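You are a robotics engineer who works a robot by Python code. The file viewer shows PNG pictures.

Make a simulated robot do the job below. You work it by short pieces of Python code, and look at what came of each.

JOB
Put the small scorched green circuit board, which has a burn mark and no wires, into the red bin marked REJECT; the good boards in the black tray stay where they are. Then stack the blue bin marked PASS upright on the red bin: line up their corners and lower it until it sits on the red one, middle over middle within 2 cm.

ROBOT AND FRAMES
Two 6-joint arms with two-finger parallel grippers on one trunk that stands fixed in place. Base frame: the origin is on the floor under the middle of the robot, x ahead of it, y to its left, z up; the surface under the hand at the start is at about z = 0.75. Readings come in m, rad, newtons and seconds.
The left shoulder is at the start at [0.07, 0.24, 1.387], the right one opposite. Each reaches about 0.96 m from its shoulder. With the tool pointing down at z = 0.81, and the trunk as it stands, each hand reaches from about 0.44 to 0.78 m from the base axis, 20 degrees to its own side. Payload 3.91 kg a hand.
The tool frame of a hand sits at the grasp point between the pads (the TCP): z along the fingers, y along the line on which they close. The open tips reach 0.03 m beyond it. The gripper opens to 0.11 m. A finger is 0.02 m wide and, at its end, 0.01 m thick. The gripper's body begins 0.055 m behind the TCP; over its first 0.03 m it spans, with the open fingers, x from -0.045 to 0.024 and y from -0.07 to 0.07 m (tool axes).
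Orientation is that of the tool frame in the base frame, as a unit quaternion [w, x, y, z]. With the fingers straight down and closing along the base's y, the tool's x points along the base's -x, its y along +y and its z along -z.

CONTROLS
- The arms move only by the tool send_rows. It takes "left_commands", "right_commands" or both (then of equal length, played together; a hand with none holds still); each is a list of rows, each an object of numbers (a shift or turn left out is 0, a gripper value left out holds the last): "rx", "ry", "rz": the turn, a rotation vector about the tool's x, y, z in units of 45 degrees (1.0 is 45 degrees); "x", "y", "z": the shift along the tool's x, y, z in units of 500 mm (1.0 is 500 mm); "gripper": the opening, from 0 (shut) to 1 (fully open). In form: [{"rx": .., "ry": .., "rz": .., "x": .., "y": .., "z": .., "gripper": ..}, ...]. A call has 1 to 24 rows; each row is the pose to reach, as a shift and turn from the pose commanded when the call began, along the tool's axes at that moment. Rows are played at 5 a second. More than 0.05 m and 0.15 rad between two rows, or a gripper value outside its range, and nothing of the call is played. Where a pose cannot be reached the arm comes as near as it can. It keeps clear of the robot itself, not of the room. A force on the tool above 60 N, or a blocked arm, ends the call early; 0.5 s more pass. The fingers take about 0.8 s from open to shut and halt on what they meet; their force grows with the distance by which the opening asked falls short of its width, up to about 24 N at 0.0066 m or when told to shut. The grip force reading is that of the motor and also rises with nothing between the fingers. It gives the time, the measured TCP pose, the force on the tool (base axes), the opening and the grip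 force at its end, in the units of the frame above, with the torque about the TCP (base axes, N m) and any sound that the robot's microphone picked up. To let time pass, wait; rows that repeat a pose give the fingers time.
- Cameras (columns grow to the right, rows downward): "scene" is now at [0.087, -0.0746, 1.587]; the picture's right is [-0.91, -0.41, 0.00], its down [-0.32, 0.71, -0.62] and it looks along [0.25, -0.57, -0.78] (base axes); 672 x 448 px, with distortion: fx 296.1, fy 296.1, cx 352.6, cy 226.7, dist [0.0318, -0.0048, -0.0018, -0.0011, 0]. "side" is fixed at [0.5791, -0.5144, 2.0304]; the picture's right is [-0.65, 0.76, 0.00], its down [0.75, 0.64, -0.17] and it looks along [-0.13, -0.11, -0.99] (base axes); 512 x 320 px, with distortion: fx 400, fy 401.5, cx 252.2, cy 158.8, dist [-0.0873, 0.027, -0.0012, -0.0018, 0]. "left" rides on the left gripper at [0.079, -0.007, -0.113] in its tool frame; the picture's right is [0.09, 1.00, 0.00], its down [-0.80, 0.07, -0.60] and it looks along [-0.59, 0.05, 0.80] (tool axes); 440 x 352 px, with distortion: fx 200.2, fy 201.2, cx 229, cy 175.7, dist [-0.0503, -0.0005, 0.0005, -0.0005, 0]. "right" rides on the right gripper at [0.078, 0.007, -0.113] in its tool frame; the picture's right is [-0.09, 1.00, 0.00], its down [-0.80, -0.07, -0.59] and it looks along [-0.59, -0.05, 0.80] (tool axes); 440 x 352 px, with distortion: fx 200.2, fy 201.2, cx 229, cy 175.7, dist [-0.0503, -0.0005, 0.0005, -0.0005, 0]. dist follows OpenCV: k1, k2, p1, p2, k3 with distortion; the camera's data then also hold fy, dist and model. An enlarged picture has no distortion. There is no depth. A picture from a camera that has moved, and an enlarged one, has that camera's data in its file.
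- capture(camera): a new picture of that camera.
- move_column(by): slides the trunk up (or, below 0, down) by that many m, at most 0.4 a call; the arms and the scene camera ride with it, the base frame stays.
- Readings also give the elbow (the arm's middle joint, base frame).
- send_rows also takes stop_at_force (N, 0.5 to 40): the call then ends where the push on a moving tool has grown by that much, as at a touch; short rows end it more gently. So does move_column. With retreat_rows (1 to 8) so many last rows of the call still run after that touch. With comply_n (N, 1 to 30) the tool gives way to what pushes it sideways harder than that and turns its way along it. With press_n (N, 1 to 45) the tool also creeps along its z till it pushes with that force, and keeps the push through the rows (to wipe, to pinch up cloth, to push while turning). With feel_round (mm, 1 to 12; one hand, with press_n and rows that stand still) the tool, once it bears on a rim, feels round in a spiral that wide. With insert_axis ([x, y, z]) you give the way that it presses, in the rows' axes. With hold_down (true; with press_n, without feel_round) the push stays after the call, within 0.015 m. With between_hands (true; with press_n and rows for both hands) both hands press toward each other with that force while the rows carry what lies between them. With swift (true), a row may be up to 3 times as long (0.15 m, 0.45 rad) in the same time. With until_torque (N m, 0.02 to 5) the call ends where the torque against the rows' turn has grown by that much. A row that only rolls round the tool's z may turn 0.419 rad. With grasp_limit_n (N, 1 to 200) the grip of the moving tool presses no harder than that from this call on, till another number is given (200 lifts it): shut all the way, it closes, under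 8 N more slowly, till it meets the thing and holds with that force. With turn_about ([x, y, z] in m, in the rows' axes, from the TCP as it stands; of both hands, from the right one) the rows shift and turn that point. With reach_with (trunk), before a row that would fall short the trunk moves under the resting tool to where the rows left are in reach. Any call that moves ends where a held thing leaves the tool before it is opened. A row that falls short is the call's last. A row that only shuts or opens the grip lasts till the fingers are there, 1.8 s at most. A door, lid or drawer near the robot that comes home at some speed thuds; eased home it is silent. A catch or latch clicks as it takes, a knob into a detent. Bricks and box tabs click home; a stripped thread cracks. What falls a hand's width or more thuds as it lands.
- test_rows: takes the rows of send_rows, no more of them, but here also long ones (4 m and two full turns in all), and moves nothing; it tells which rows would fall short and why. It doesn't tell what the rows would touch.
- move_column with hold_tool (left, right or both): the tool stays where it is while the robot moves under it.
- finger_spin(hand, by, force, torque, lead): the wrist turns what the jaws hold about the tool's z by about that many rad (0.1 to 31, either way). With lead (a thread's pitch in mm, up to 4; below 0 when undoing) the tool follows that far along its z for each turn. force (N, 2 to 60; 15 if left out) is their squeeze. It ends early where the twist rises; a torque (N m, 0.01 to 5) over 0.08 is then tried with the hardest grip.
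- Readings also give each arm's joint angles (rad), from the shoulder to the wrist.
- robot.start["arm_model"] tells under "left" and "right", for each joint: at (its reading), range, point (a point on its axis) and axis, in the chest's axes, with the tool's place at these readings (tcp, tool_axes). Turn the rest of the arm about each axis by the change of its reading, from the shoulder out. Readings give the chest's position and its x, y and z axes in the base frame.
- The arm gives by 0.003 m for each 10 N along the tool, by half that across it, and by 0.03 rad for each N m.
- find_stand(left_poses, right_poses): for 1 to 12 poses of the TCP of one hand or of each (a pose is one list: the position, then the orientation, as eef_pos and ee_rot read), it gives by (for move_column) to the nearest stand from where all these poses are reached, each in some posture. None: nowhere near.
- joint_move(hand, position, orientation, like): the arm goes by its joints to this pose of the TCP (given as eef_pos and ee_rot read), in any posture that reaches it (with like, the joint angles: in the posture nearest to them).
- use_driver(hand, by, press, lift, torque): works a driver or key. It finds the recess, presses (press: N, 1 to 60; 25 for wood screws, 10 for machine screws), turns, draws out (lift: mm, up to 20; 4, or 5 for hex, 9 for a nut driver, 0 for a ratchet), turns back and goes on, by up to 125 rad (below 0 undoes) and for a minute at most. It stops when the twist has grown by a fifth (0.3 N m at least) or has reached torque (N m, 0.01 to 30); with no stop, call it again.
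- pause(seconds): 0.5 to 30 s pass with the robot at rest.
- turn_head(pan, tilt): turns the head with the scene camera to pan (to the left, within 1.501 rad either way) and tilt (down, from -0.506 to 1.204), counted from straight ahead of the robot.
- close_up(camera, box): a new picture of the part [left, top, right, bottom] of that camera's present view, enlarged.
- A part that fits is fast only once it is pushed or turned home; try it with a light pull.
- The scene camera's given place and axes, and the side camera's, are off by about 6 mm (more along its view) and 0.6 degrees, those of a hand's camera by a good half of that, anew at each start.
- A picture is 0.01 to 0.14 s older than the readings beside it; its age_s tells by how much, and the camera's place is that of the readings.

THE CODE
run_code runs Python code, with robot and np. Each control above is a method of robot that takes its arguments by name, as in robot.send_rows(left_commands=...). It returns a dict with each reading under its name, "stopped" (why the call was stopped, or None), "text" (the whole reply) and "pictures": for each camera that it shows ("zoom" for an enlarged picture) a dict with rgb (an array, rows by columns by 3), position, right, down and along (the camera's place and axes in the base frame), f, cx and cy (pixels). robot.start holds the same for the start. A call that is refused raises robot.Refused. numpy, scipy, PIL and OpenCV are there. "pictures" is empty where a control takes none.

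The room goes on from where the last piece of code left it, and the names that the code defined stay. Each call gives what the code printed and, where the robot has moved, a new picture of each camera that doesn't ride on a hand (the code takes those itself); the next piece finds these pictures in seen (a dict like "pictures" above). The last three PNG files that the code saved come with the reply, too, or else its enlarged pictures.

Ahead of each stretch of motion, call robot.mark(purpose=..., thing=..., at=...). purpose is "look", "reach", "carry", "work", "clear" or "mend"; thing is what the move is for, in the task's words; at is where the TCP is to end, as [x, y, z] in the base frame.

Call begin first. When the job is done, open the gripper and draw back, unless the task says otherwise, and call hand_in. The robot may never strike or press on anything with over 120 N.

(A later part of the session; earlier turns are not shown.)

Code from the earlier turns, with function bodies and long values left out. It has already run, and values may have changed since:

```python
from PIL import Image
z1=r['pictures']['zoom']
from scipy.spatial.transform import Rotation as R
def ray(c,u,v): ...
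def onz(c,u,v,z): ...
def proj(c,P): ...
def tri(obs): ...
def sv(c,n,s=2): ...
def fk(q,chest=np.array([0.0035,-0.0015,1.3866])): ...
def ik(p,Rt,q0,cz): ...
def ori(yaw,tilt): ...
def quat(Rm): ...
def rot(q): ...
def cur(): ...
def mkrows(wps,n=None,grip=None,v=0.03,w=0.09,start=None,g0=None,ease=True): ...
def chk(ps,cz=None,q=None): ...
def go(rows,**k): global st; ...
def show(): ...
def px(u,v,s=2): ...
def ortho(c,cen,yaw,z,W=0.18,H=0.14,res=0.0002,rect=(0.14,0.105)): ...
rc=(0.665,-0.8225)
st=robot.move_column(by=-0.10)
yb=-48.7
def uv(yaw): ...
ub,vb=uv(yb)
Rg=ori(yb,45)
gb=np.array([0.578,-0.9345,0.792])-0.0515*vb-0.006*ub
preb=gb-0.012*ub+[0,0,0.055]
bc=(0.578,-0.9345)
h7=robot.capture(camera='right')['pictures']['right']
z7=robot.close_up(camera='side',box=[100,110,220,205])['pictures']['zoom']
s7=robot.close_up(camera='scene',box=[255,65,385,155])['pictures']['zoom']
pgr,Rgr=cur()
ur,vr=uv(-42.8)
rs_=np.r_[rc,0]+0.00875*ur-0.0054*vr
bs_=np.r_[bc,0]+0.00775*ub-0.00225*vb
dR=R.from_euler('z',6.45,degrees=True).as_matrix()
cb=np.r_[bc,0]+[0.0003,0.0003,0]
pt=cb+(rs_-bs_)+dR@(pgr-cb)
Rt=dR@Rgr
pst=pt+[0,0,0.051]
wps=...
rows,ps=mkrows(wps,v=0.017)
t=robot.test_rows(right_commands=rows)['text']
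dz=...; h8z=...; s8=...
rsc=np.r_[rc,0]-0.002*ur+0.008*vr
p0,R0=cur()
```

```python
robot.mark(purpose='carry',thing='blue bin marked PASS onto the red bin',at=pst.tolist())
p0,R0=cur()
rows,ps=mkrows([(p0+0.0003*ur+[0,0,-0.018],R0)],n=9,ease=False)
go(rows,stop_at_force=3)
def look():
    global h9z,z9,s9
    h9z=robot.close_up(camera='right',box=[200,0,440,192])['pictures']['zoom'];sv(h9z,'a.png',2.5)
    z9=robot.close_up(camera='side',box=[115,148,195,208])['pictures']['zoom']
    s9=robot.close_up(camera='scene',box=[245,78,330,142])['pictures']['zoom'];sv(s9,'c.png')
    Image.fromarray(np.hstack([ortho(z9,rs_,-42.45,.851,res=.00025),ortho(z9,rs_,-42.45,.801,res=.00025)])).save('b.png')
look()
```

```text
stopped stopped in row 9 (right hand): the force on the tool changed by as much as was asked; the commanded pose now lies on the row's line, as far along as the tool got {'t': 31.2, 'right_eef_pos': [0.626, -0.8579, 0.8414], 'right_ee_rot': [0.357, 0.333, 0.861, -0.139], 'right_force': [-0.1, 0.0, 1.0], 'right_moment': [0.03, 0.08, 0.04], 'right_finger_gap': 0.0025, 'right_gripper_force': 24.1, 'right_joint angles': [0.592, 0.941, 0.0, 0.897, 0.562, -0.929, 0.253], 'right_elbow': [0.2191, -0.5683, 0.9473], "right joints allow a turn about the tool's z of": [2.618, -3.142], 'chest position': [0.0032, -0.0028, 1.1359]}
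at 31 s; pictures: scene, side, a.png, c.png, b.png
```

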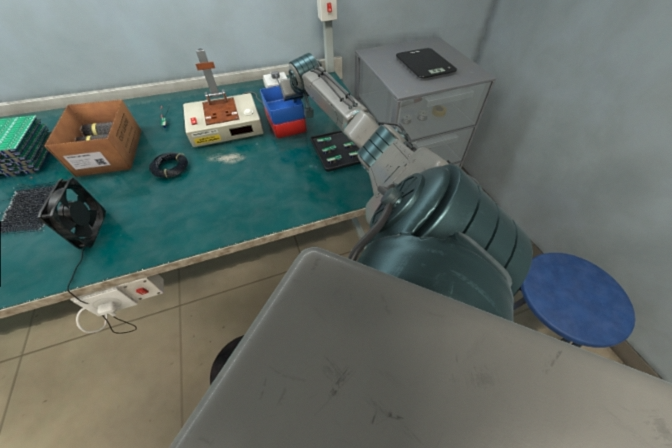

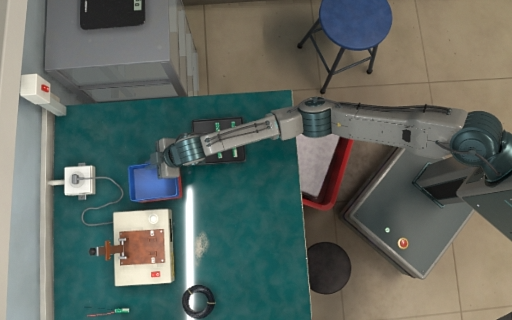

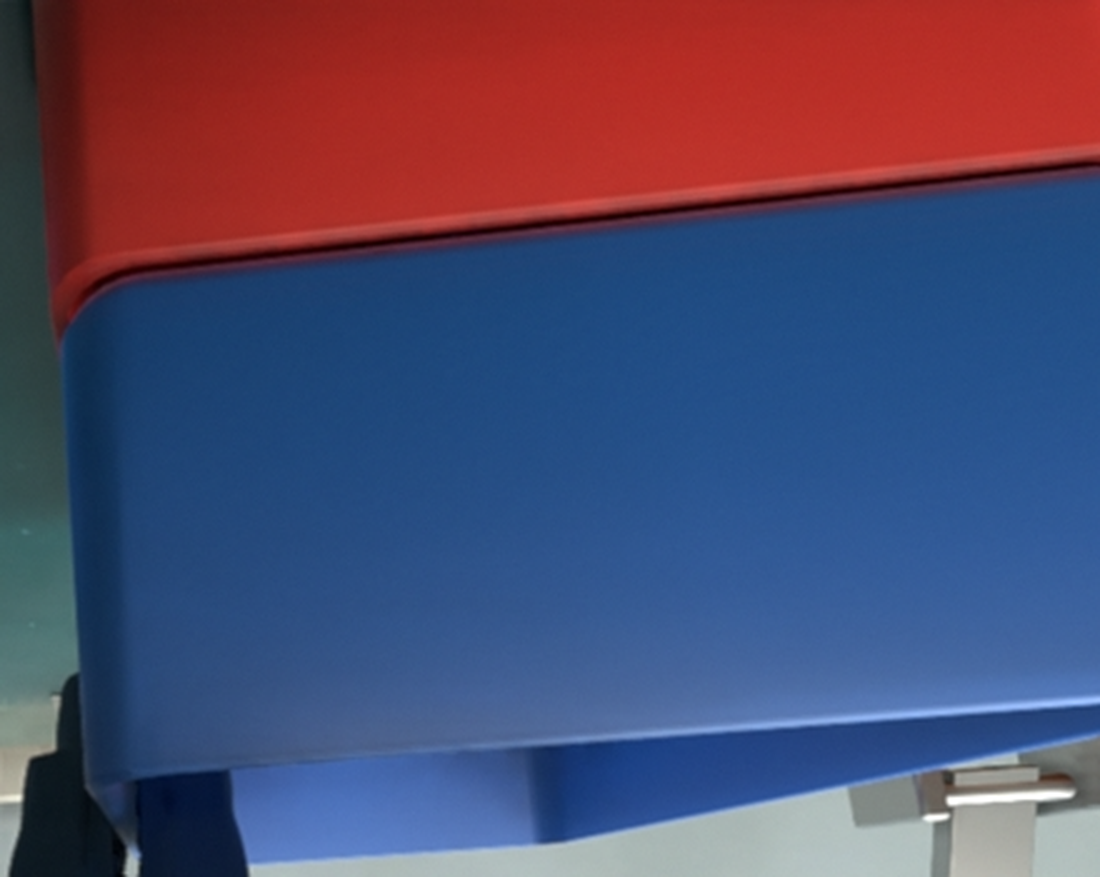

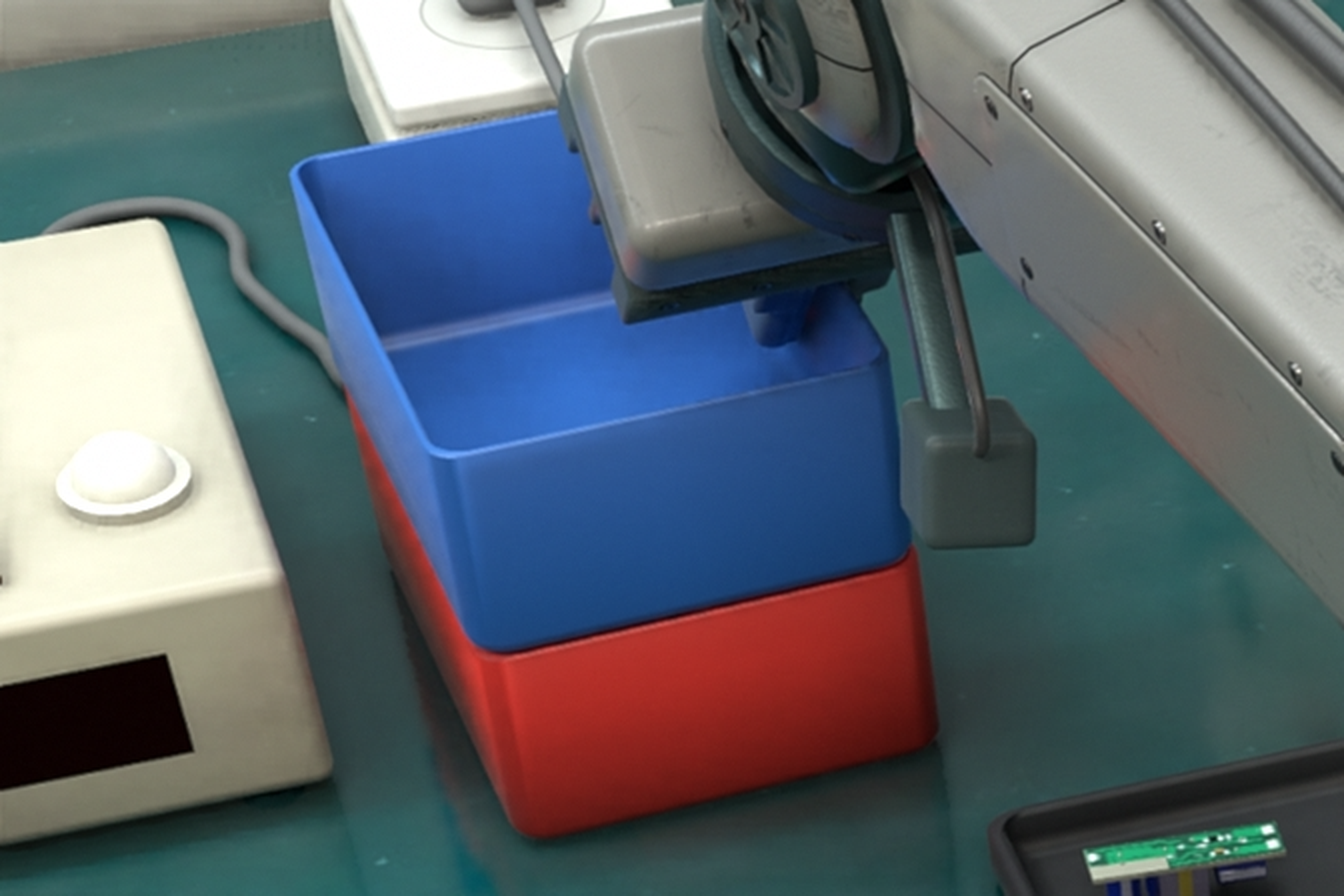

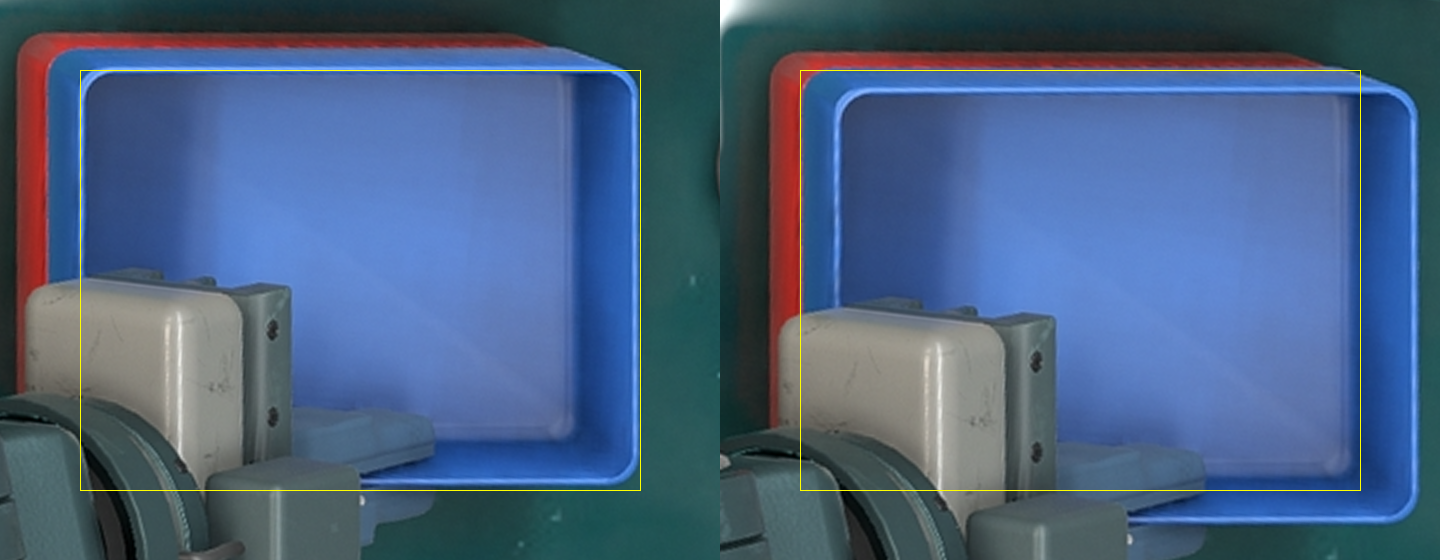

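```python
p0,R0=cur()
pend=p0-0.11*ur+[0,0,0.11]
robot.mark(purpose='clear',thing='blue bin marked PASS',at=pend.tolist())
go([dict(gripper=0.15),dict(gripper=0.32),dict(gripper=0.32)])
if st['right_finger_gap']>0.03:
    rows,ps=mkrows([(p0-0.025*ur+[0,0,0.055],R0),(pend,R0)],n=10)
    for i,rw in enumerate(rows):
        rw['gripper']=0.32 if i<5 else min(1.0,0.32+0.17*(i-4))
    go(rows)
look()
z10=robot.close_up(camera='side',box=[110,105,260,215])['pictures']['zoom']
h10=robot.capture(camera='right')['pictures']['right']
Image.fromarray(np.hstack([z1['rgb'],z10['rgb']])).resize((1536,480),Image.LANCZOS).save('a.png')
```

```text
stopped None {'t': 32.6, 'right_eef_pos': [0.6257, -0.8582, 0.8414], 'right_ee_rot': [0.356, 0.334, 0.862, -0.139], 'right_force': [-0.4, -0.6, -0.4], 'right_mean force': [0.06, 0.02, 0.37], 'right_moment': [0.01, 0.0, -0.02], 'right_finger_gap': 0.0355, 'right_gripper_force': 0.1, 'right_joint angles': [0.593, 0.941, 0.0, 0.895, 0.564, -0.932, 0.251], 'right_elbow': [0.2217, -0.5741, 0.9496], "right joints allow a turn about the tool's z of": [2.618, -3.142], 'chest position': [0.0032, -0.0029, 1.1359]}
stopped None {'t': 35.5, 'right_eef_pos': [0.5471, -0.7826, 0.9511], 'right_ee_rot': [0.358, 0.332, 0.861, -0.141], 'right_force': [-0.3, -0.2, 0.9], 'right_moment': [0.01, 0.02, -0.03], 'right_finger_gap': 0.1097, 'right_gripper_force': 0.1, 'right_joint angles': [-0.11, 1.555, 0.0, 1.518, 0.942, -0.895, 0.935], 'right_elbow': [0.0895, -0.6501, 1.1269], "right joints allow a turn about the tool's z of": [2.094, -4.014], 'chest position': [0.0026, -0.0031, 1.1357]}
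at 35 s; pictures: scene, side, c.png, b.png, a.png
```

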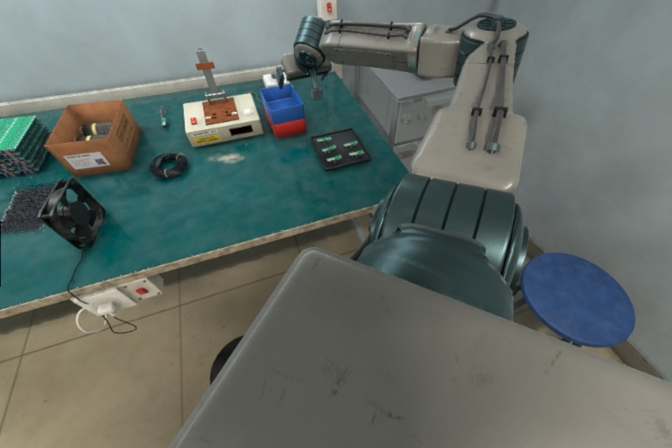

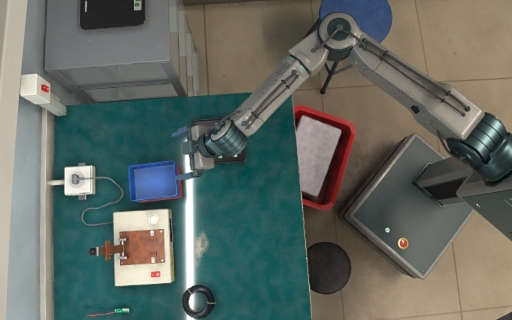

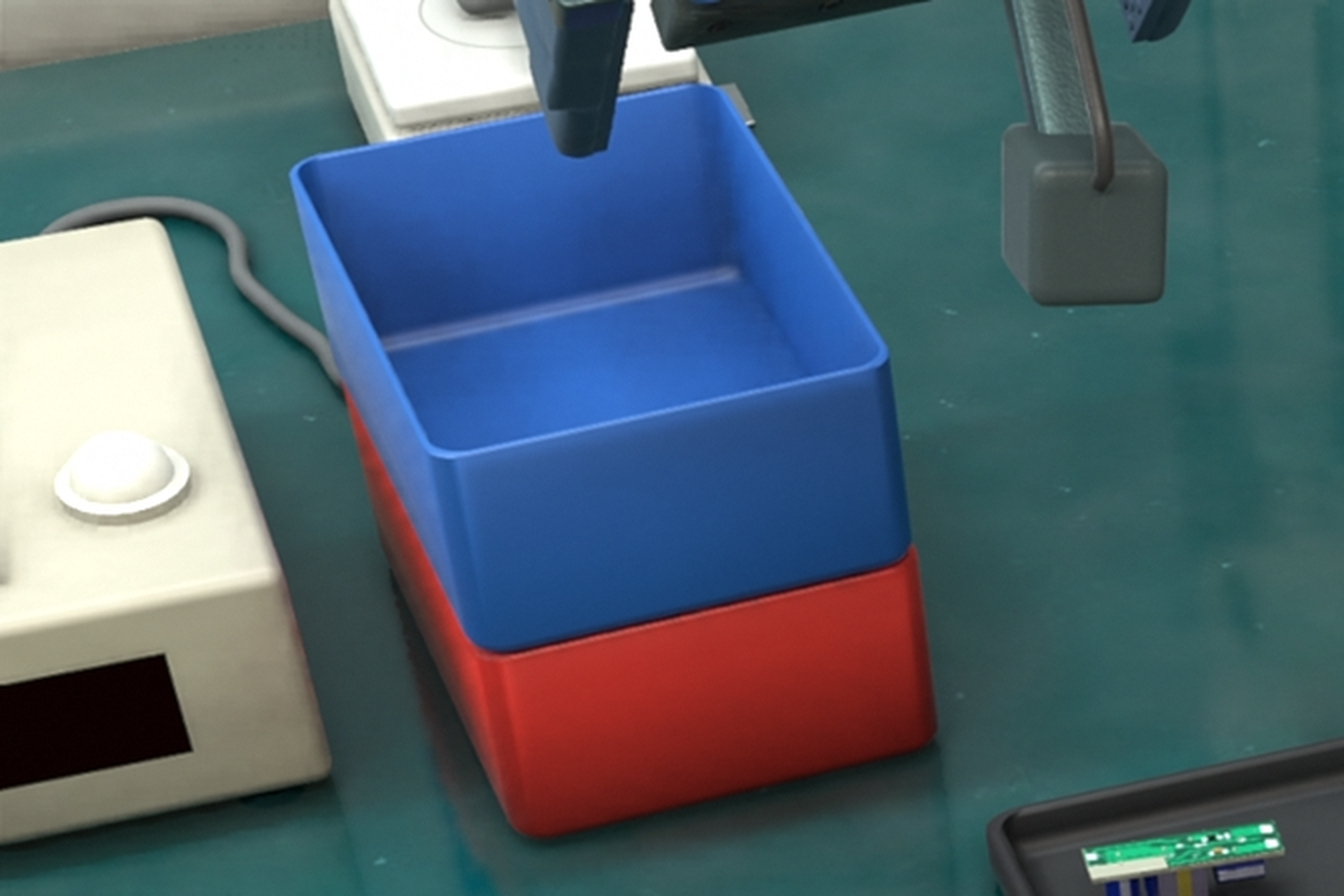

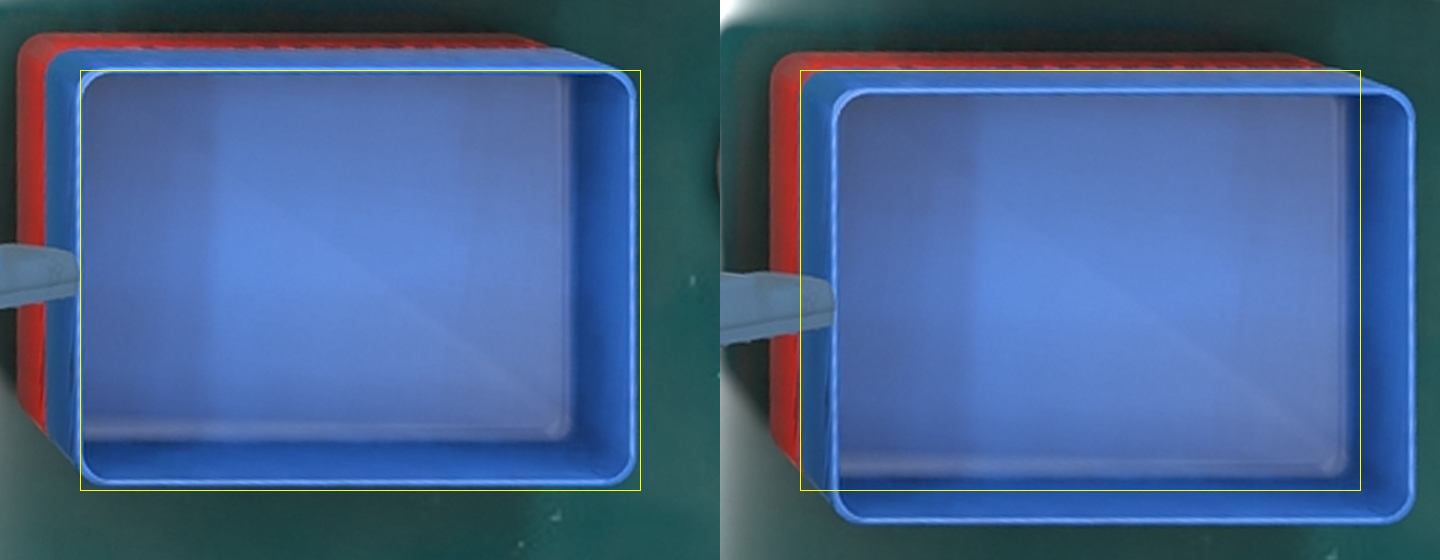

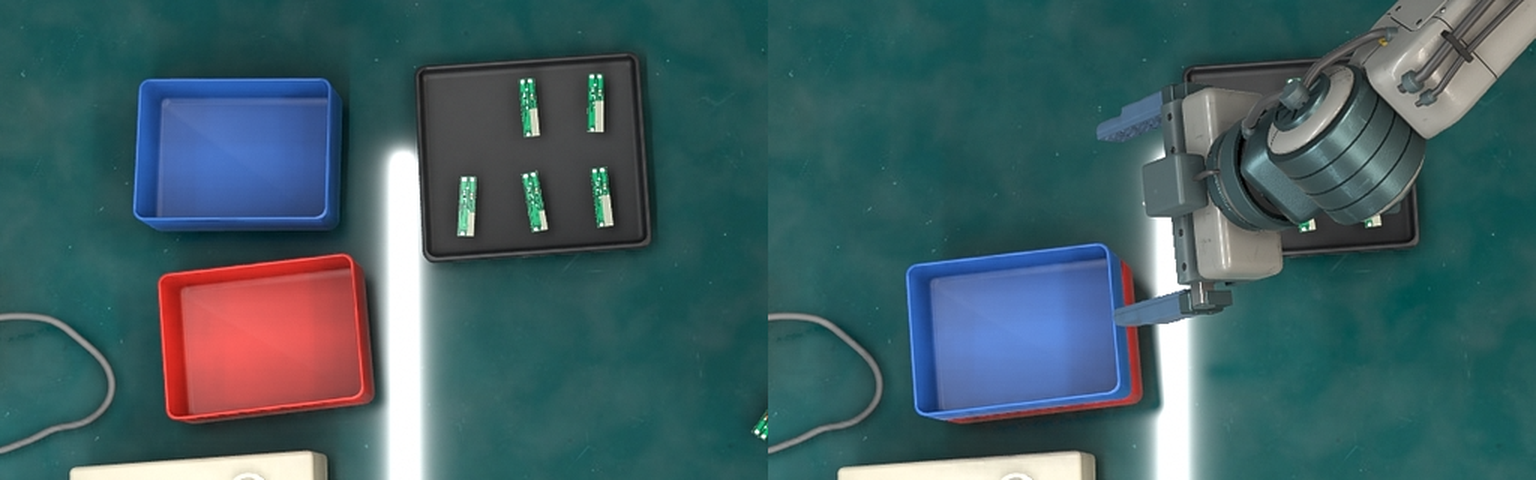

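Request:
hand_in()

```text
Handed in.
```

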